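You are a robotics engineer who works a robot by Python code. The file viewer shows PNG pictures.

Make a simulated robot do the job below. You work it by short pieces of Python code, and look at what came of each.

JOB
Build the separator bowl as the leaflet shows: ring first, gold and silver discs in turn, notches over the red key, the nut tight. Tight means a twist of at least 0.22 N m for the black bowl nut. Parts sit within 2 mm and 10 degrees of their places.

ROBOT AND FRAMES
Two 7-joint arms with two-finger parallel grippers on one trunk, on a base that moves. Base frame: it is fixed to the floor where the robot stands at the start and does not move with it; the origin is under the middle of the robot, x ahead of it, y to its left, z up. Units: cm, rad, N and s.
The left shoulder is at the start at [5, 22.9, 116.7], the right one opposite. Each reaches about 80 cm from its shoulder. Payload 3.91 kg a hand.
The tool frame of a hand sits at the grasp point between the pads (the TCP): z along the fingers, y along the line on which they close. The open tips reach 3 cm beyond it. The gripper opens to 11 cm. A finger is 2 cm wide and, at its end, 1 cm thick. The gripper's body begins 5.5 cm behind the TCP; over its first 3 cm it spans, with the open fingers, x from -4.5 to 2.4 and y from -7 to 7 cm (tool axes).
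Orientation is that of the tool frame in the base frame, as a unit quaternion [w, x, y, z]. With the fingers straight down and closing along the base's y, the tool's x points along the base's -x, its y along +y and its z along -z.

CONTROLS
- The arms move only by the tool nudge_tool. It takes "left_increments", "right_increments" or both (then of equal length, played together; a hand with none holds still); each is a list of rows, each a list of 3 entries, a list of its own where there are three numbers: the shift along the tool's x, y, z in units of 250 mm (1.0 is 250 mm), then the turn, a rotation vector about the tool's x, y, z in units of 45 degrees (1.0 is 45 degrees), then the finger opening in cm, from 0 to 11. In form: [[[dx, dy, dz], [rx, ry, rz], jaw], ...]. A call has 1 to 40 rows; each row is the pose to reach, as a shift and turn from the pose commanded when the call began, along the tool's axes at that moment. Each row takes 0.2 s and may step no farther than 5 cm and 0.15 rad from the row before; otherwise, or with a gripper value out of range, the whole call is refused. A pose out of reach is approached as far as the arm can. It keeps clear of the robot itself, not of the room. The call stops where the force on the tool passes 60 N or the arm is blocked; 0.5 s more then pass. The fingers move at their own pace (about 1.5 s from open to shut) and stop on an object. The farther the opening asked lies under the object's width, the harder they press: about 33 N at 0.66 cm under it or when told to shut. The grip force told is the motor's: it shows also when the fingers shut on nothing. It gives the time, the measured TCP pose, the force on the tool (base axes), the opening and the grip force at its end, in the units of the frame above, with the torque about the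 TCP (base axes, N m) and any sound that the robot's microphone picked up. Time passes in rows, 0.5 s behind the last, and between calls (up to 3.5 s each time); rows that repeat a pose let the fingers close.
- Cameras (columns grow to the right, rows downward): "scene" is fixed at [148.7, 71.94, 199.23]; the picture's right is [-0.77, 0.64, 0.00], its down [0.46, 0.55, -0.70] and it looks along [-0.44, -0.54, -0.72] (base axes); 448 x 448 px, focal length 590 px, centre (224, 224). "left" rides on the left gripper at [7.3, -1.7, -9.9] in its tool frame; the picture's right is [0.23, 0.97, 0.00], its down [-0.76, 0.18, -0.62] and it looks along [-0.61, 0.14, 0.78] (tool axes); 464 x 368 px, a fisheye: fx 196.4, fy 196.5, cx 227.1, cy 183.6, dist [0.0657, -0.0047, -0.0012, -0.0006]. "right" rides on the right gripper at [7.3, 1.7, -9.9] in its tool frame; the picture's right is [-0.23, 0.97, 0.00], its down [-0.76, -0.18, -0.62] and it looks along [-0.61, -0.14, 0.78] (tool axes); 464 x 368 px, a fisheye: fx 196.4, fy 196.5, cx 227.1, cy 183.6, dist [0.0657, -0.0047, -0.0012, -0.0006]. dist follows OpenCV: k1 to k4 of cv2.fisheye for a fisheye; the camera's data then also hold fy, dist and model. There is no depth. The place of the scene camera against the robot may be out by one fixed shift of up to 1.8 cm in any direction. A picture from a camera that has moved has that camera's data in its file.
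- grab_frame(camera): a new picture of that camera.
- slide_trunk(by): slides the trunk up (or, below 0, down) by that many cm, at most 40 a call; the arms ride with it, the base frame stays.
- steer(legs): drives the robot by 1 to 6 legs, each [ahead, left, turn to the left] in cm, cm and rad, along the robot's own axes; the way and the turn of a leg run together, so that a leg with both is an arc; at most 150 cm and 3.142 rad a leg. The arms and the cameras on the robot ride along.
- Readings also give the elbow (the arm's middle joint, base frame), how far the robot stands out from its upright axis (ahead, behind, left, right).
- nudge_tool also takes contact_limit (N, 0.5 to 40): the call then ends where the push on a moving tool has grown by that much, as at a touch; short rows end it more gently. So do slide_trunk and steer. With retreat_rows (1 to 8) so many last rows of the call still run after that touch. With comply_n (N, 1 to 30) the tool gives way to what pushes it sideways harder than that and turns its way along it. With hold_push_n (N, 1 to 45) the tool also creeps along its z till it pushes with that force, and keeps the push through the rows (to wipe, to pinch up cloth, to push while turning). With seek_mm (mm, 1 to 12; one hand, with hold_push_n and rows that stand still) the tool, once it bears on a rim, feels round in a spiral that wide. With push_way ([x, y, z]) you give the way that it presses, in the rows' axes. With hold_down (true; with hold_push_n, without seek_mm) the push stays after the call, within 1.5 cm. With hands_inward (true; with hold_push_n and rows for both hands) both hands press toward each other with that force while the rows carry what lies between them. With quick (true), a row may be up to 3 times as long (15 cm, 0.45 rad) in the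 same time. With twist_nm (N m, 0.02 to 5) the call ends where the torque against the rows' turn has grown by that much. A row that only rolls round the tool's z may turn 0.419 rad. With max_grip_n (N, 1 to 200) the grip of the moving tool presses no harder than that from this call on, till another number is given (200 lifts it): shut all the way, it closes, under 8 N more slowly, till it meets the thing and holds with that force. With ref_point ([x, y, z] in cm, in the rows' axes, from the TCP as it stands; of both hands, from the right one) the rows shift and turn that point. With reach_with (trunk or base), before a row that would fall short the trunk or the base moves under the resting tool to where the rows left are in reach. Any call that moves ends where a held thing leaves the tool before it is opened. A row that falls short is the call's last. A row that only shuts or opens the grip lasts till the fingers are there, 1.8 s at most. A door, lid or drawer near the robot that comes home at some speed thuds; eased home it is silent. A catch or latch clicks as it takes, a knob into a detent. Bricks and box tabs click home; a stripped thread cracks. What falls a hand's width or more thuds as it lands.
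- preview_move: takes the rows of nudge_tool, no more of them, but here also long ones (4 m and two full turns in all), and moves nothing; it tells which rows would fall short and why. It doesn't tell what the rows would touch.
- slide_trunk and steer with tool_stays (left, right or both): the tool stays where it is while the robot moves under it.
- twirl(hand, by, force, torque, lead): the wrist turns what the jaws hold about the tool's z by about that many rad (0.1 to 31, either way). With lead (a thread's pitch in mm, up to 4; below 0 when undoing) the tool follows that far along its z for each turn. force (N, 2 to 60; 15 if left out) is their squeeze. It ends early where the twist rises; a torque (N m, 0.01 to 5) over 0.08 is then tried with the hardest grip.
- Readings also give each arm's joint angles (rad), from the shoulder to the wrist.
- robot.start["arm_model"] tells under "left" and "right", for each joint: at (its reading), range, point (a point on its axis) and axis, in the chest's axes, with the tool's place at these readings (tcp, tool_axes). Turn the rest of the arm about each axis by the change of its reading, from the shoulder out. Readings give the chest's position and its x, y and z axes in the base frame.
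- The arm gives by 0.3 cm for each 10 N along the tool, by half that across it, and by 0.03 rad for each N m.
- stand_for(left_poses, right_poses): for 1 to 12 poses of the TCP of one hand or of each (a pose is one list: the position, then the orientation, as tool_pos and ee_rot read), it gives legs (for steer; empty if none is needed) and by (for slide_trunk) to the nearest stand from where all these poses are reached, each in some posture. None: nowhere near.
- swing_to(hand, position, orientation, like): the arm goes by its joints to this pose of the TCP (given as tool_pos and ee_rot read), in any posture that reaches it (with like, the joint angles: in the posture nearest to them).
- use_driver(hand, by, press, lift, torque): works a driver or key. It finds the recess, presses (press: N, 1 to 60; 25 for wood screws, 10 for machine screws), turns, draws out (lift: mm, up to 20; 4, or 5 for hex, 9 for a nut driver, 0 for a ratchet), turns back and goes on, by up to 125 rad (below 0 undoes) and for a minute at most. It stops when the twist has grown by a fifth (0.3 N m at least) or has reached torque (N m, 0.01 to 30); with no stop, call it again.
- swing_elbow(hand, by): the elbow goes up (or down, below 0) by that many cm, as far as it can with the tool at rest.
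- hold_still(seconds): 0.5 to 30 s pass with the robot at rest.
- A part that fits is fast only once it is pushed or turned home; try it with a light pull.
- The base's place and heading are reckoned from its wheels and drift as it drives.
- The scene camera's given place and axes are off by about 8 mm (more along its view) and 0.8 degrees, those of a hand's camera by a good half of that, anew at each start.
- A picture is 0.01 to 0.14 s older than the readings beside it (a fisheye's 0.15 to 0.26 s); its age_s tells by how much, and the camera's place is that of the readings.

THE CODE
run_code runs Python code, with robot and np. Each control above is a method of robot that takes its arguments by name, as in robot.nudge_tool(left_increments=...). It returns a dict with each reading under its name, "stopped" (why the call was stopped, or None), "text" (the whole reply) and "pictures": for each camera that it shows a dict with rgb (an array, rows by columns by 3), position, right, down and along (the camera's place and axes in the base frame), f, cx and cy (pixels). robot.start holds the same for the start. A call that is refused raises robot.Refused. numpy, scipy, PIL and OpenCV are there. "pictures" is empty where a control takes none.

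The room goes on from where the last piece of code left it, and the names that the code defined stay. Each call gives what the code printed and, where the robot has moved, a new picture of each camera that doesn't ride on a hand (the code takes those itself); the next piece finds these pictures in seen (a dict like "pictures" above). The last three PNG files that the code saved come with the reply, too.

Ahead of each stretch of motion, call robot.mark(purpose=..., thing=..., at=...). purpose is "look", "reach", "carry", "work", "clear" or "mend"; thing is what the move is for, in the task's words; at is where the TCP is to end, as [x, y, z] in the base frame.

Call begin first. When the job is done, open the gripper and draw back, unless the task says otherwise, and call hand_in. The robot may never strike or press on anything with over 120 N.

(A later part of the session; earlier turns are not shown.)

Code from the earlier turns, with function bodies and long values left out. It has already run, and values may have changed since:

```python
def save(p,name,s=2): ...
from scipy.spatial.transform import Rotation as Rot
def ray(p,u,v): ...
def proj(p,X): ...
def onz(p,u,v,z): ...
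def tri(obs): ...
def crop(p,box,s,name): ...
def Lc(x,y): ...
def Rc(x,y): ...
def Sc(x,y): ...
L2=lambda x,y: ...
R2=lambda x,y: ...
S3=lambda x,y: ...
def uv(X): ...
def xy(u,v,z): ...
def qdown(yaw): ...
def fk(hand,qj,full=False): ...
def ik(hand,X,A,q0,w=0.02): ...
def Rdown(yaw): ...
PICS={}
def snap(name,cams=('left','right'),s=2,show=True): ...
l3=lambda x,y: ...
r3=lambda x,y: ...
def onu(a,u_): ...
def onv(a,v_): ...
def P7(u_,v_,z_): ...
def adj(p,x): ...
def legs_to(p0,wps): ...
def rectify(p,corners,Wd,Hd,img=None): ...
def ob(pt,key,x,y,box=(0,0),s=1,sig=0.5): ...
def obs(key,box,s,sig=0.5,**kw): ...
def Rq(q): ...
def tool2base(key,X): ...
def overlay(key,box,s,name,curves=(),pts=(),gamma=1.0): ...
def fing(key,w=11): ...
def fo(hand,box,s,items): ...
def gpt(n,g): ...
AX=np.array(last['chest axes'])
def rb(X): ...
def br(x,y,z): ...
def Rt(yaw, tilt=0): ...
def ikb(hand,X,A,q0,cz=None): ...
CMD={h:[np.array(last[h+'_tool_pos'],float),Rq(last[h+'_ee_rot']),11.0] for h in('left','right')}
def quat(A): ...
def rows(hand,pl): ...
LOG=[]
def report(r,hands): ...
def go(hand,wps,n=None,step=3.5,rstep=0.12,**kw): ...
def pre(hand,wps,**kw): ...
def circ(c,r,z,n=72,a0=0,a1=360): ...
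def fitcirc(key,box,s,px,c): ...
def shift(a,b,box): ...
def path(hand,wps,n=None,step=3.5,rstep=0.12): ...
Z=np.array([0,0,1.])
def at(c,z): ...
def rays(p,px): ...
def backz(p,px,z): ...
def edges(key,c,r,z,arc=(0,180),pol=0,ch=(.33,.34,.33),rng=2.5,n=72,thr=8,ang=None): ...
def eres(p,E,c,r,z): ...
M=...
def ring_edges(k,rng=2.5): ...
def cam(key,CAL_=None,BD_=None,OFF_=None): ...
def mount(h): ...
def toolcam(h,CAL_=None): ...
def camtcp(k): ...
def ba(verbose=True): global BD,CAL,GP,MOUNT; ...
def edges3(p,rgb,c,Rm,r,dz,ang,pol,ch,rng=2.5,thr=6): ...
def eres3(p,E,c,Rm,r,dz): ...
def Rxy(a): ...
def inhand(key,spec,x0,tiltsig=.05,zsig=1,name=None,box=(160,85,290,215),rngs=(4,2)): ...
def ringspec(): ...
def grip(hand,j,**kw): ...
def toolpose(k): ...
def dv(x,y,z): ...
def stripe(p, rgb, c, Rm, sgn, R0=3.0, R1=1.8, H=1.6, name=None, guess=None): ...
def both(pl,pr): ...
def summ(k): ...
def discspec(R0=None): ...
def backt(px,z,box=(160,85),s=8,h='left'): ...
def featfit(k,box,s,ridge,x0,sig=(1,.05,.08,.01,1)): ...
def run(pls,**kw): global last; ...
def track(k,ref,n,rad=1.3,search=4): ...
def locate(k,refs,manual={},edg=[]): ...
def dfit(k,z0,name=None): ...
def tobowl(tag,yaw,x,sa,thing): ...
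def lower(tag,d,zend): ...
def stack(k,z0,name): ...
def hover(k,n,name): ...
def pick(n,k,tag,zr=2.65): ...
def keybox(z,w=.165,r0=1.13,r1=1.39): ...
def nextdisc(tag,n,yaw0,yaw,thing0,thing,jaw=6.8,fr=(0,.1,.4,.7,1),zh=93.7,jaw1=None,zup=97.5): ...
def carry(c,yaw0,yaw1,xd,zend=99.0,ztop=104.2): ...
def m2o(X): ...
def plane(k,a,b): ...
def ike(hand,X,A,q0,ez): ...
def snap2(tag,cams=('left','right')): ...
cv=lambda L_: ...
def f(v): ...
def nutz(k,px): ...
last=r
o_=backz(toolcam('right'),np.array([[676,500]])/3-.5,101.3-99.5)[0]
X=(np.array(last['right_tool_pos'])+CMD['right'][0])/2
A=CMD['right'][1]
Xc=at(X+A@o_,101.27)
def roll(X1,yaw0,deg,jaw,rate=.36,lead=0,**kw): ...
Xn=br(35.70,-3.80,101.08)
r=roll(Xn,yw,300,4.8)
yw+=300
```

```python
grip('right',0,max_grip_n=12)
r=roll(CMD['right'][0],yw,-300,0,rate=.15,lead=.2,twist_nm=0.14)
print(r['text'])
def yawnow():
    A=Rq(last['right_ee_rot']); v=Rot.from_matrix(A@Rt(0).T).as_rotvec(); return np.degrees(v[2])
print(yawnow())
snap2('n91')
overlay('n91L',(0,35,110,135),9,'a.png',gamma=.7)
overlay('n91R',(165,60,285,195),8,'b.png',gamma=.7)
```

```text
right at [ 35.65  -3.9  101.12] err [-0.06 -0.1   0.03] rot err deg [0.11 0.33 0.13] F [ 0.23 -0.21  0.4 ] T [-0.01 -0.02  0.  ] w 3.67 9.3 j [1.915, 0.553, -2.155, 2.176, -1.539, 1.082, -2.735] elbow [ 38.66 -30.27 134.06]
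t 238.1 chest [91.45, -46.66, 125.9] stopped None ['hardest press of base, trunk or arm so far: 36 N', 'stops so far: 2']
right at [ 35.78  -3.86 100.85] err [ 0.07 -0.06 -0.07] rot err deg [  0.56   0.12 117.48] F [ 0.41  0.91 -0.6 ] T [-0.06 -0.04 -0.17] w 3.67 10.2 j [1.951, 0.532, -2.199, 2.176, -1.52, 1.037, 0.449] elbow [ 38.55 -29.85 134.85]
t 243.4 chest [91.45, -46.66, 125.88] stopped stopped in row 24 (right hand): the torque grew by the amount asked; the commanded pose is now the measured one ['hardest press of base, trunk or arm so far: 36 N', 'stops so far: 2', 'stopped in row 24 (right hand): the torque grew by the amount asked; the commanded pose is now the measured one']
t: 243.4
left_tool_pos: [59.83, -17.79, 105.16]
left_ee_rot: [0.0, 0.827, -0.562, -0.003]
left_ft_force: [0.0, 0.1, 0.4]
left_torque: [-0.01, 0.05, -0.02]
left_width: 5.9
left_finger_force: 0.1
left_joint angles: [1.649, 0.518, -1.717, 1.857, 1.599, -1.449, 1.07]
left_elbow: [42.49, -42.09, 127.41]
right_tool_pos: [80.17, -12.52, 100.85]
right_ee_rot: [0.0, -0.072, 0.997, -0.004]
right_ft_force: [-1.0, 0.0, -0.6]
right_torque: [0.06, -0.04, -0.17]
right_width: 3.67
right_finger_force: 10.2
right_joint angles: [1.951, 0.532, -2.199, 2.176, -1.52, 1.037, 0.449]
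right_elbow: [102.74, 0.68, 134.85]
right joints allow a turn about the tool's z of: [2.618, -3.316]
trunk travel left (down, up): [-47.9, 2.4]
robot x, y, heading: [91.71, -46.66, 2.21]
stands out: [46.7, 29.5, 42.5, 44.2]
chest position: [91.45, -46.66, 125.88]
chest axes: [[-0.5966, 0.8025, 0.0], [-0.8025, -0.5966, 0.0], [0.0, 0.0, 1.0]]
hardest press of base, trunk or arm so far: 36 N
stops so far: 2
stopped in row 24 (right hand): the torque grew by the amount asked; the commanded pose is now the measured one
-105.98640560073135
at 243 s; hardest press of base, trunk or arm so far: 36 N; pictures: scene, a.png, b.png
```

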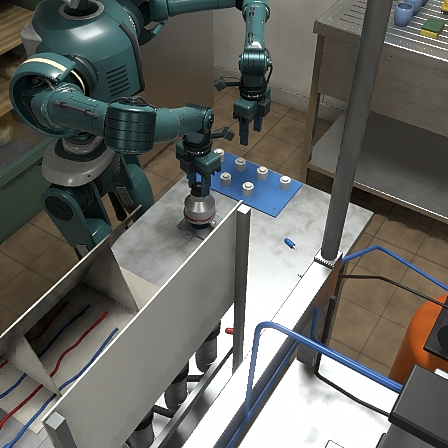

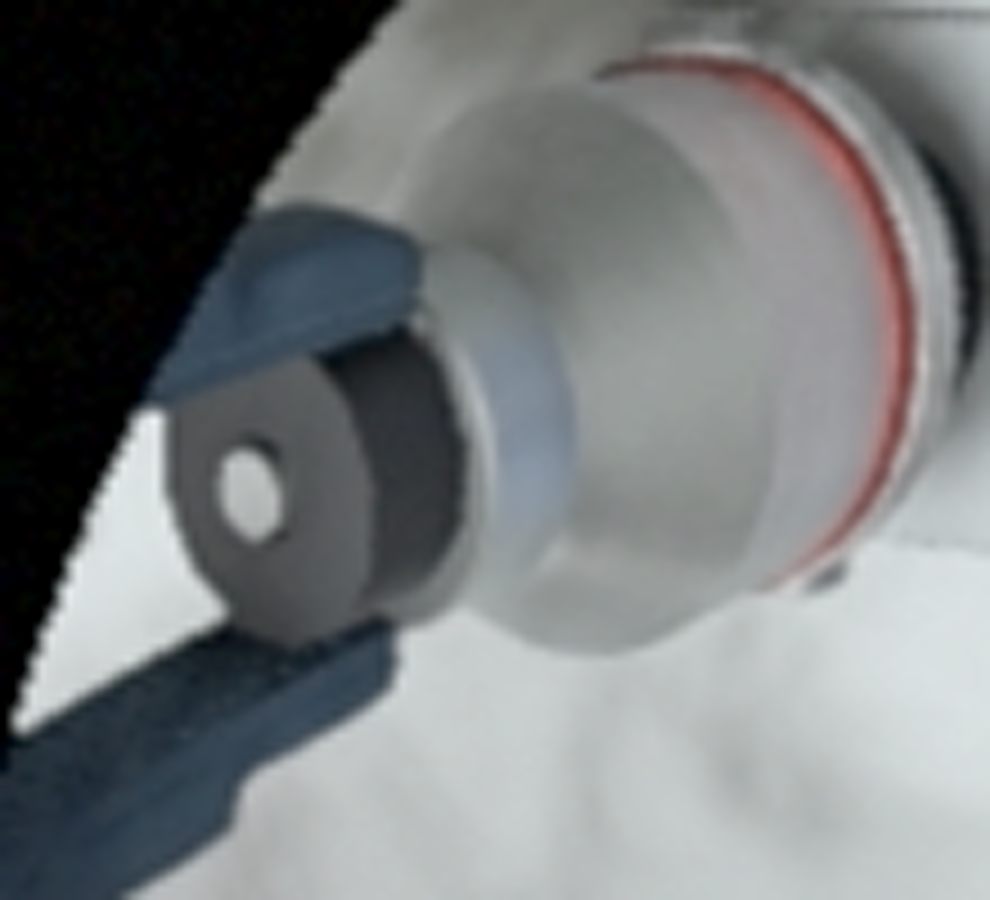

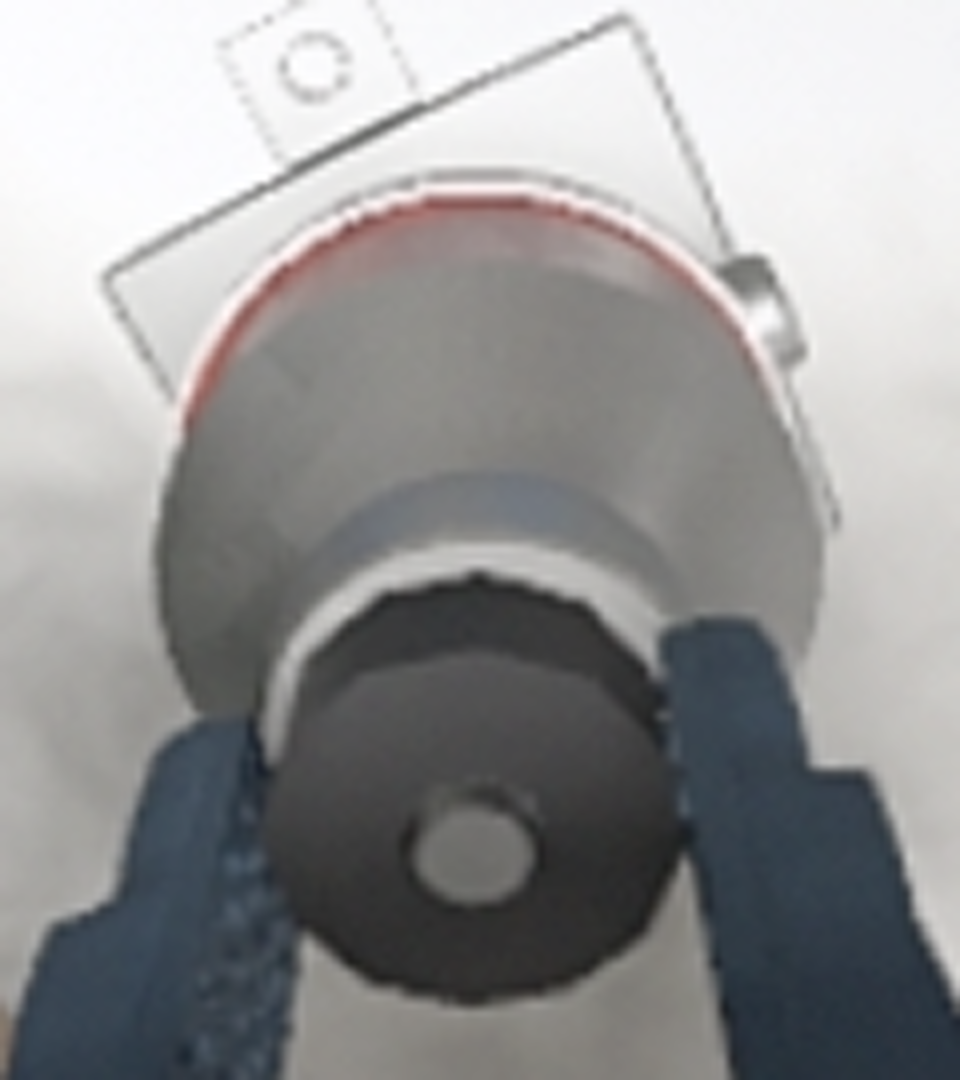

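```python
yw=yawnow()+360
CMD['right'][0]=np.array(last['right_tool_pos'],float); CMD['right'][1]=Rq(last['right_ee_rot'])
robot.mark(purpose='work',thing='black bowl nut',at=list(map(float,CMD['right'][0])))
U=np.pi/4
rws=[[[0,0,0],[0,0,0.012*(i+1)/U],0] for i in range(10)]
r=robot.nudge_tool(right_increments=rws,max_grip_n=30,twist_nm=0.52); last=r; LOG.append(r)
print(r['text']); print(yw, yawnow()+360)
snap2('n92')
overlay('n92R',(165,60,285,195),8,'b.png',gamma=.7)
```

```text
t: 245.6
left_tool_pos: [59.79, -17.78, 105.14]
left_ee_rot: [0.0, 0.827, -0.562, -0.003]
left_ft_force: [1.2, 0.5, -1.0]
left_torque: [0.0, -0.02, 0.0]
left_width: 5.9
left_finger_force: 0.1
left_joint angles: [1.648, 0.518, -1.717, 1.857, 1.599, -1.449, 1.07]
left_elbow: [42.49, -42.09, 127.41]
right_tool_pos: [80.18, -12.52, 100.85]
right_ee_rot: [-0.001, -0.02, 1.0, -0.004]
right_ft_force: [-2.2, 0.4, 0.8]
right_torque: [-0.03, -0.03, 0.22]
right_width: 3.59
right_finger_force: 31.5
right_joint angles: [1.95, 0.534, -2.197, 2.178, -1.522, 1.037, 0.557]
right_elbow: [102.74, 0.68, 134.85]
right joints allow a turn about the tool's z of: [2.443, -3.491]
trunk travel left (down, up): [-47.9, 2.4]
robot x, y, heading: [91.71, -46.65, 2.21]
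stands out: [46.7, 29.5, 42.6, 44.2]
chest position: [91.41, -46.65, 125.88]
chest axes: [[-0.5967, 0.8024, -0.0003], [-0.8024, -0.5967, -0.0003], [-0.0004, 0.0, 1.0]]
hardest press of base, trunk or arm so far: 36 N
stops so far: 2
254.01359439926864 248.04413116508383
at 246 s; hardest press of base, trunk or arm so far: 36 N; pictures: scene, b.png
```

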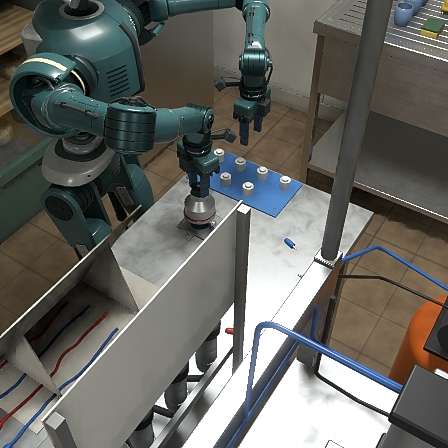

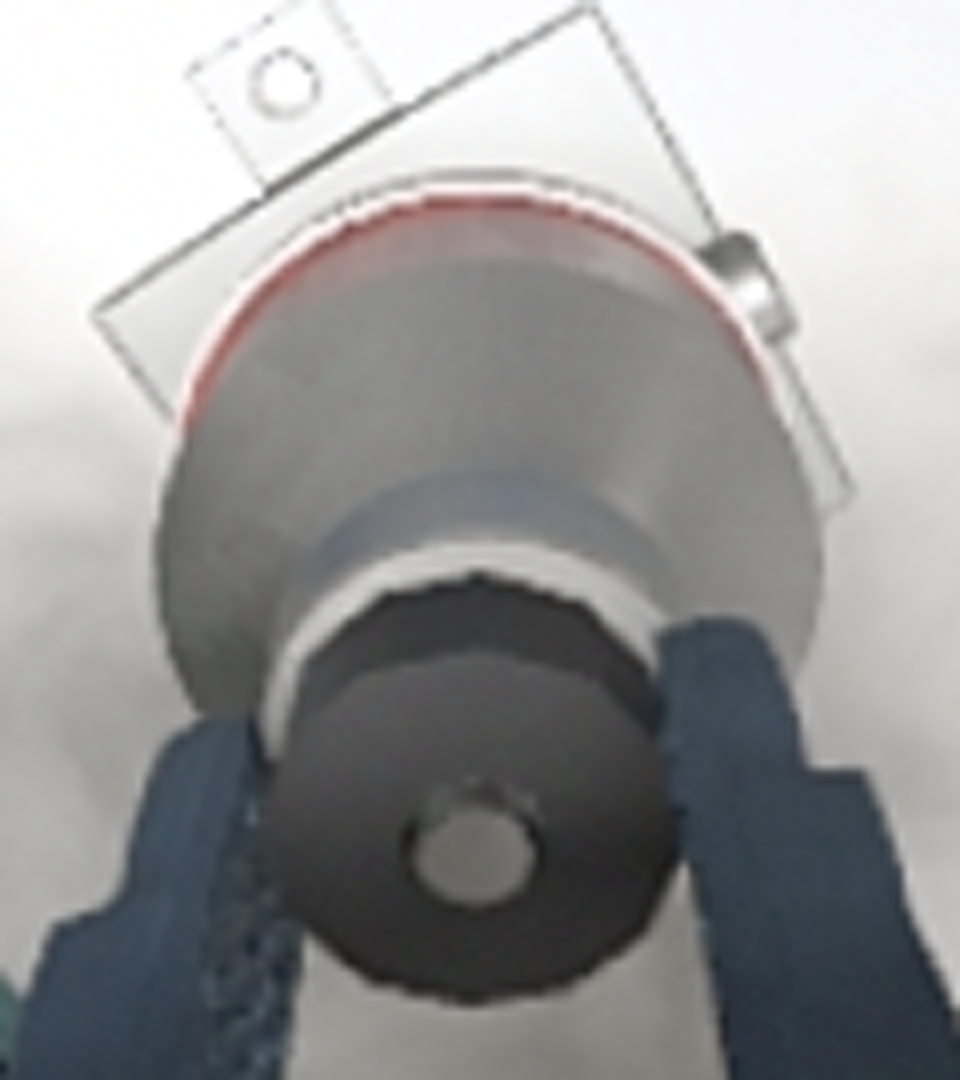

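```python
rws=[[[0,0,0],[0,0,0.018*(i+1)/U],0] for i in range(14)]
r=robot.nudge_tool(right_increments=rws,twist_nm=0.17); last=r; LOG.append(r)
print(r['text']); print(yw, yawnow()+360)
snap2('n93')
overlay('n93L',(0,35,110,135),9,'a.png',gamma=.7)
overlay('n93R',(165,60,285,195),8,'b.png',gamma=.7)
```

```text
t: 249.7
left_tool_pos: [59.81, -17.79, 105.15]
left_ee_rot: [0.0, 0.827, -0.562, -0.003]
left_ft_force: [0.2, 0.0, 0.1]
left_torque: [0.05, -0.02, 0.01]
left_width: 5.9
left_finger_force: 0.0
left_joint angles: [1.648, 0.518, -1.717, 1.857, 1.599, -1.449, 1.07]
left_elbow: [42.49, -42.09, 127.41]
right_tool_pos: [80.18, -12.51, 100.84]
right_ee_rot: [-0.002, 0.102, 0.995, -0.005]
right_ft_force: [-2.6, -2.4, -0.3]
right_torque: [0.1, -0.08, 0.37]
right_width: 3.59
right_finger_force: 31.8
right_joint angles: [1.962, 0.527, -2.211, 2.18, -1.52, 1.023, 0.801]
right_elbow: [102.69, 0.78, 135.37]
right joints allow a turn about the tool's z of: [2.269, -3.665]
trunk travel left (down, up): [-47.9, 2.4]
robot x, y, heading: [91.71, -46.66, 2.21]
stands out: [46.7, 29.5, 42.5, 44.1]
chest position: [91.42, -46.66, 125.91]
chest axes: [[-0.5966, 0.8025, -0.0002], [-0.8025, -0.5966, -0.0003], [-0.0003, 0.0, 1.0]]
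hardest press of base, trunk or arm so far: 36 N
stops so far: 2
254.01359439926864 234.04714873694866
at 250 s; hardest press of base, trunk or arm so far: 36 N; pictures: scene, a.png, b.png
```

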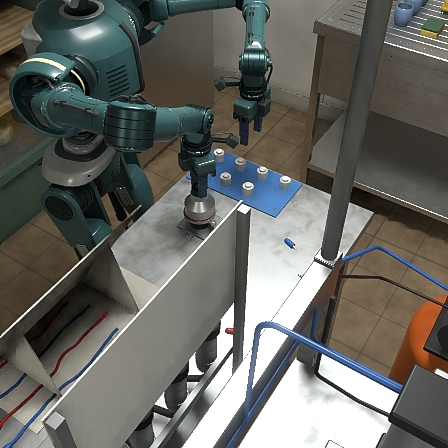

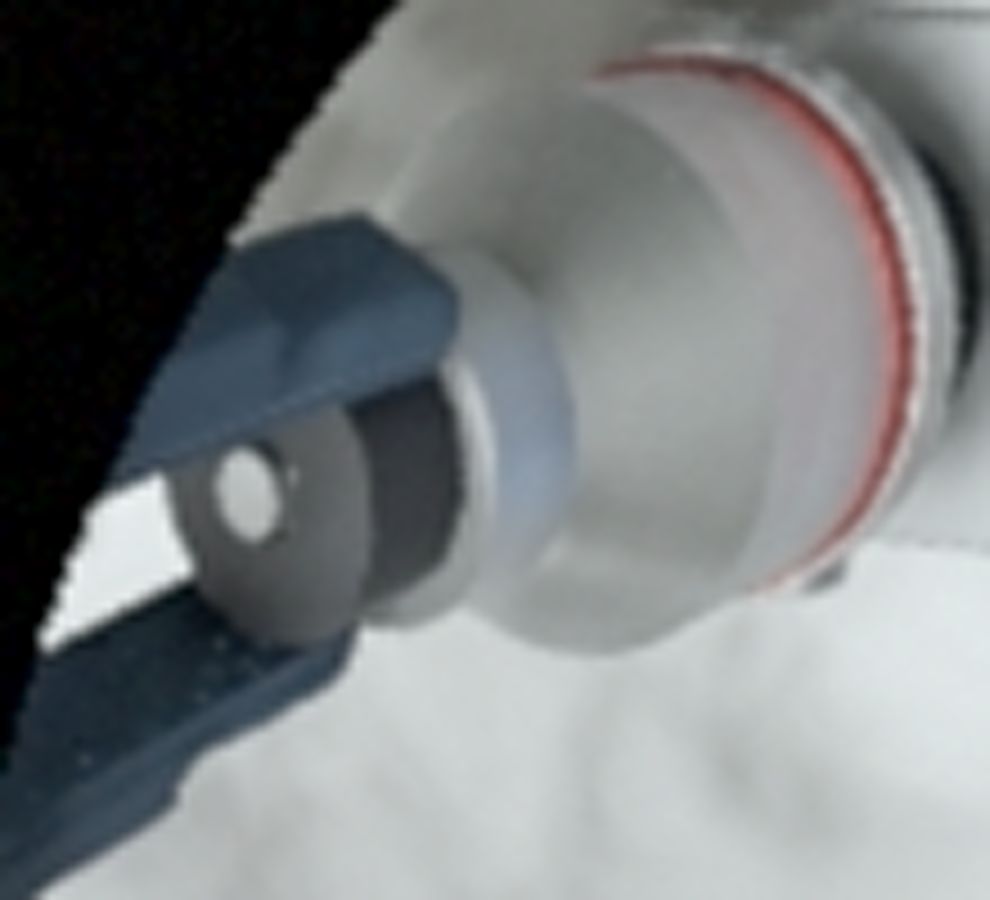

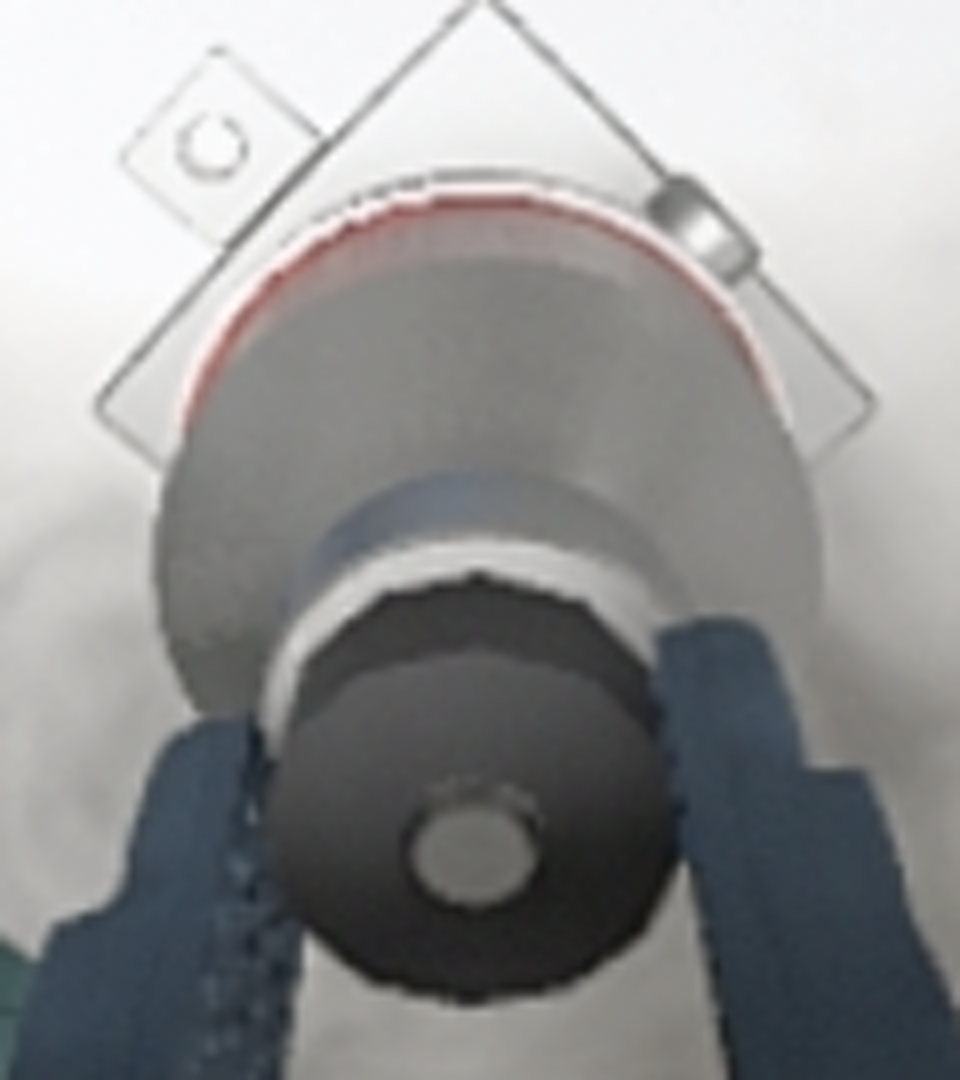

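```python
CMD['right']=[np.array(last['right_tool_pos'],float),Rq(last['right_ee_rot']),0]
X0,A0,_=CMD['right']; X1=X0+Z*11
pl=[(X0,A0,5.5),(X0,A0,5.5)]+[(X0+Z*h,A0,5.5) for h in (0.4,1.5,3.5,6,8.5,10.2,11)]
tx=robot.preview_move(right_increments=rows('right',pl))['text']; print(tx)
if tx.startswith('every'):
    robot.mark(purpose='clear',thing='black bowl nut',at=list(map(float,X1)))
    r=run({'right':pl})
    snap2('fin')
    save(PICS['finL'],'a.png',3); save(PICS['finR'],'b.png',3)
    overlay('finL',(0,35,110,135),9,'c.png',gamma=.7)
```

```text
every row is in reach
right at [ 35.67  -3.95 111.82] err [-0.11 -0.08 -0.02] rot err deg [-0.06 -0.09 -1.15] F [ 0.24  0.77 -0.4 ] T [ 0.02 -0.01 -0.  ] w 5.48 0.1 j [2.18, 0.614, -2.037, 2.189, -1.203, 1.225, 0.686] elbow [ 35.11 -32.83 140.11]
t 252.4 chest [91.43, -46.55, 125.86] stopped None ['hardest press of base, trunk or arm so far: 36 N', 'stops so far: 2']
at 252 s; hardest press of base, trunk or arm so far: 36 N; pictures: scene, a.png, b.png, c.png
```

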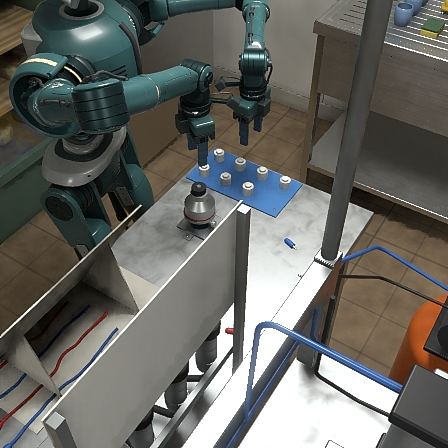

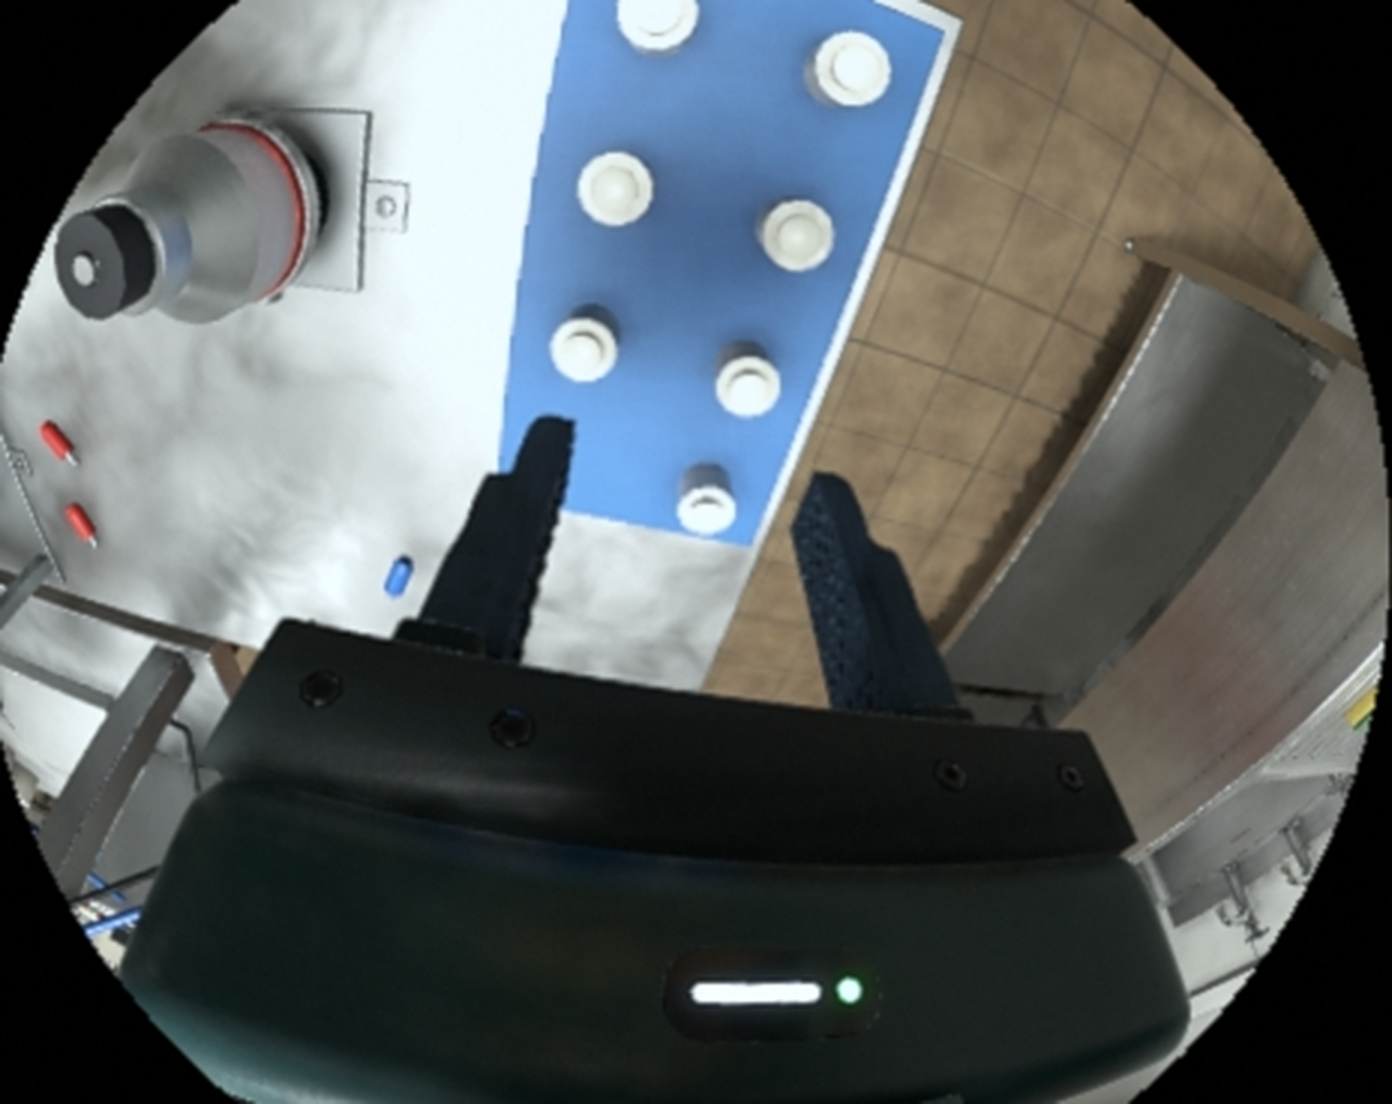

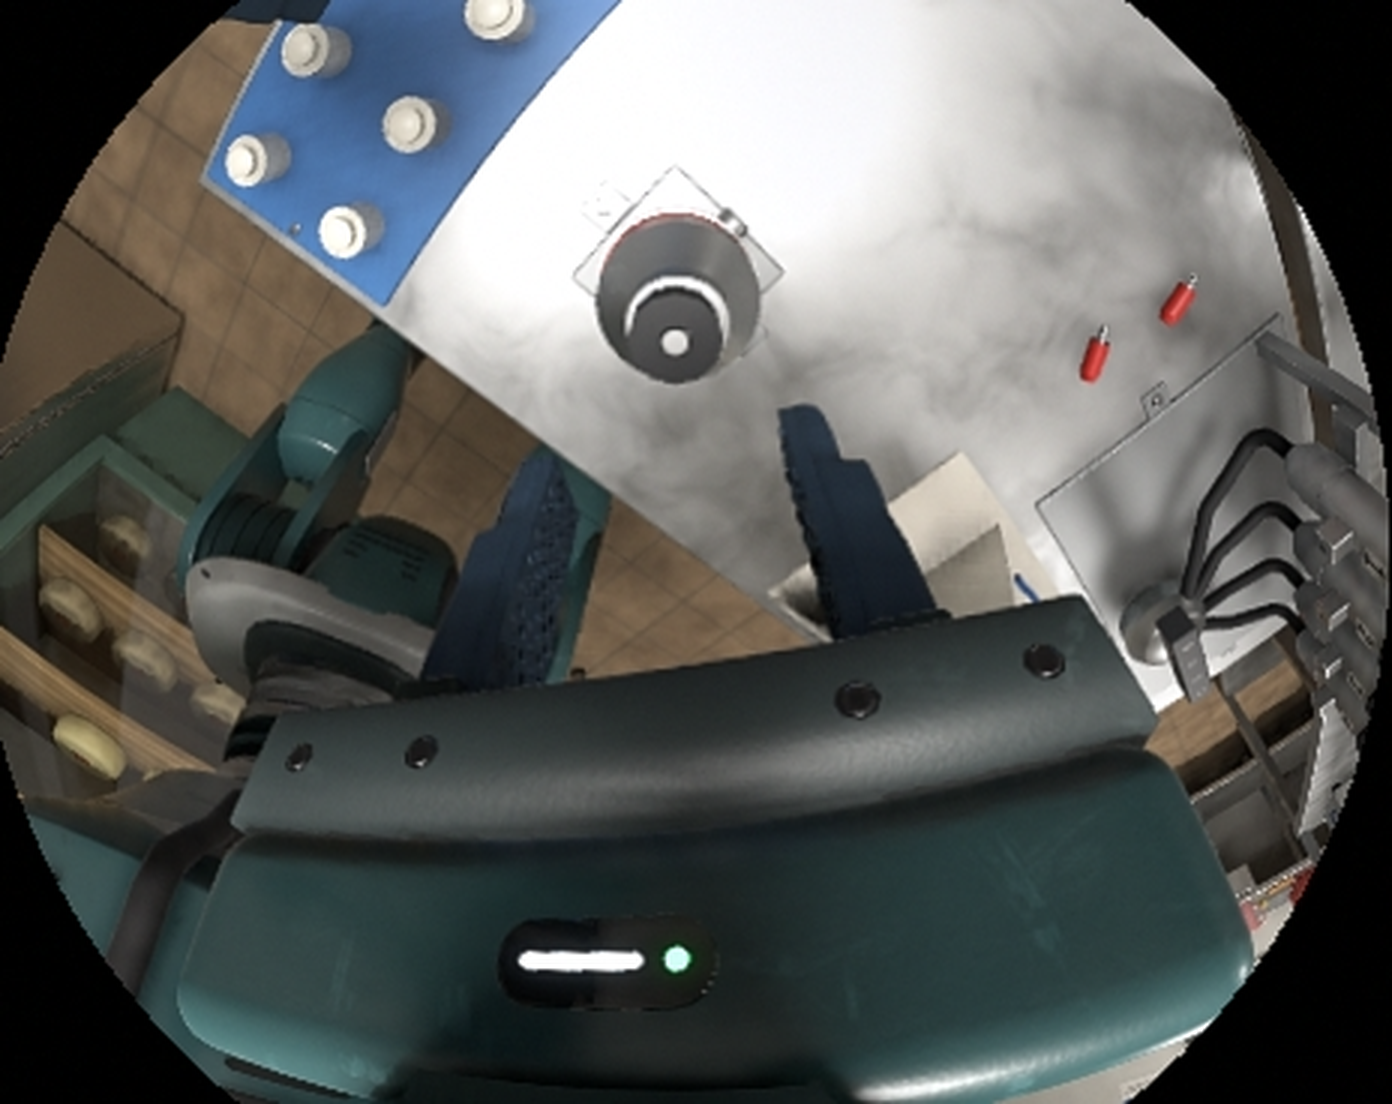

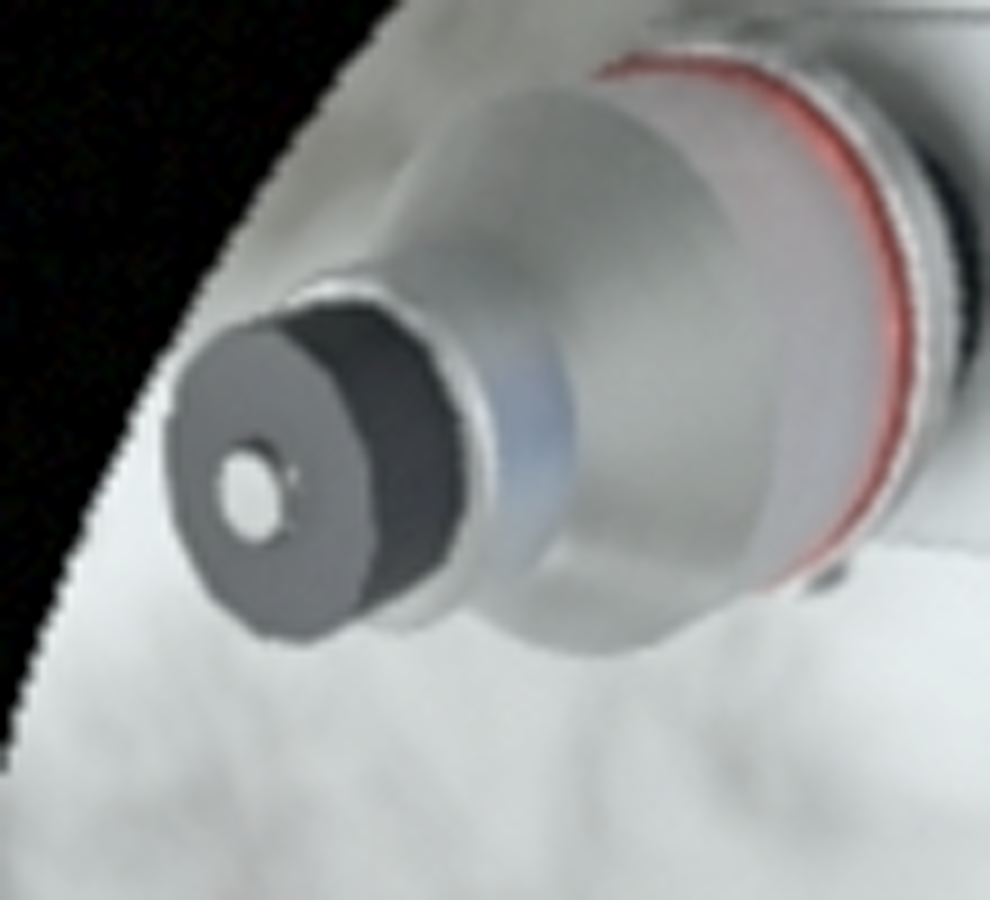

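Request:
hand_in()

```text
Handed in.
```

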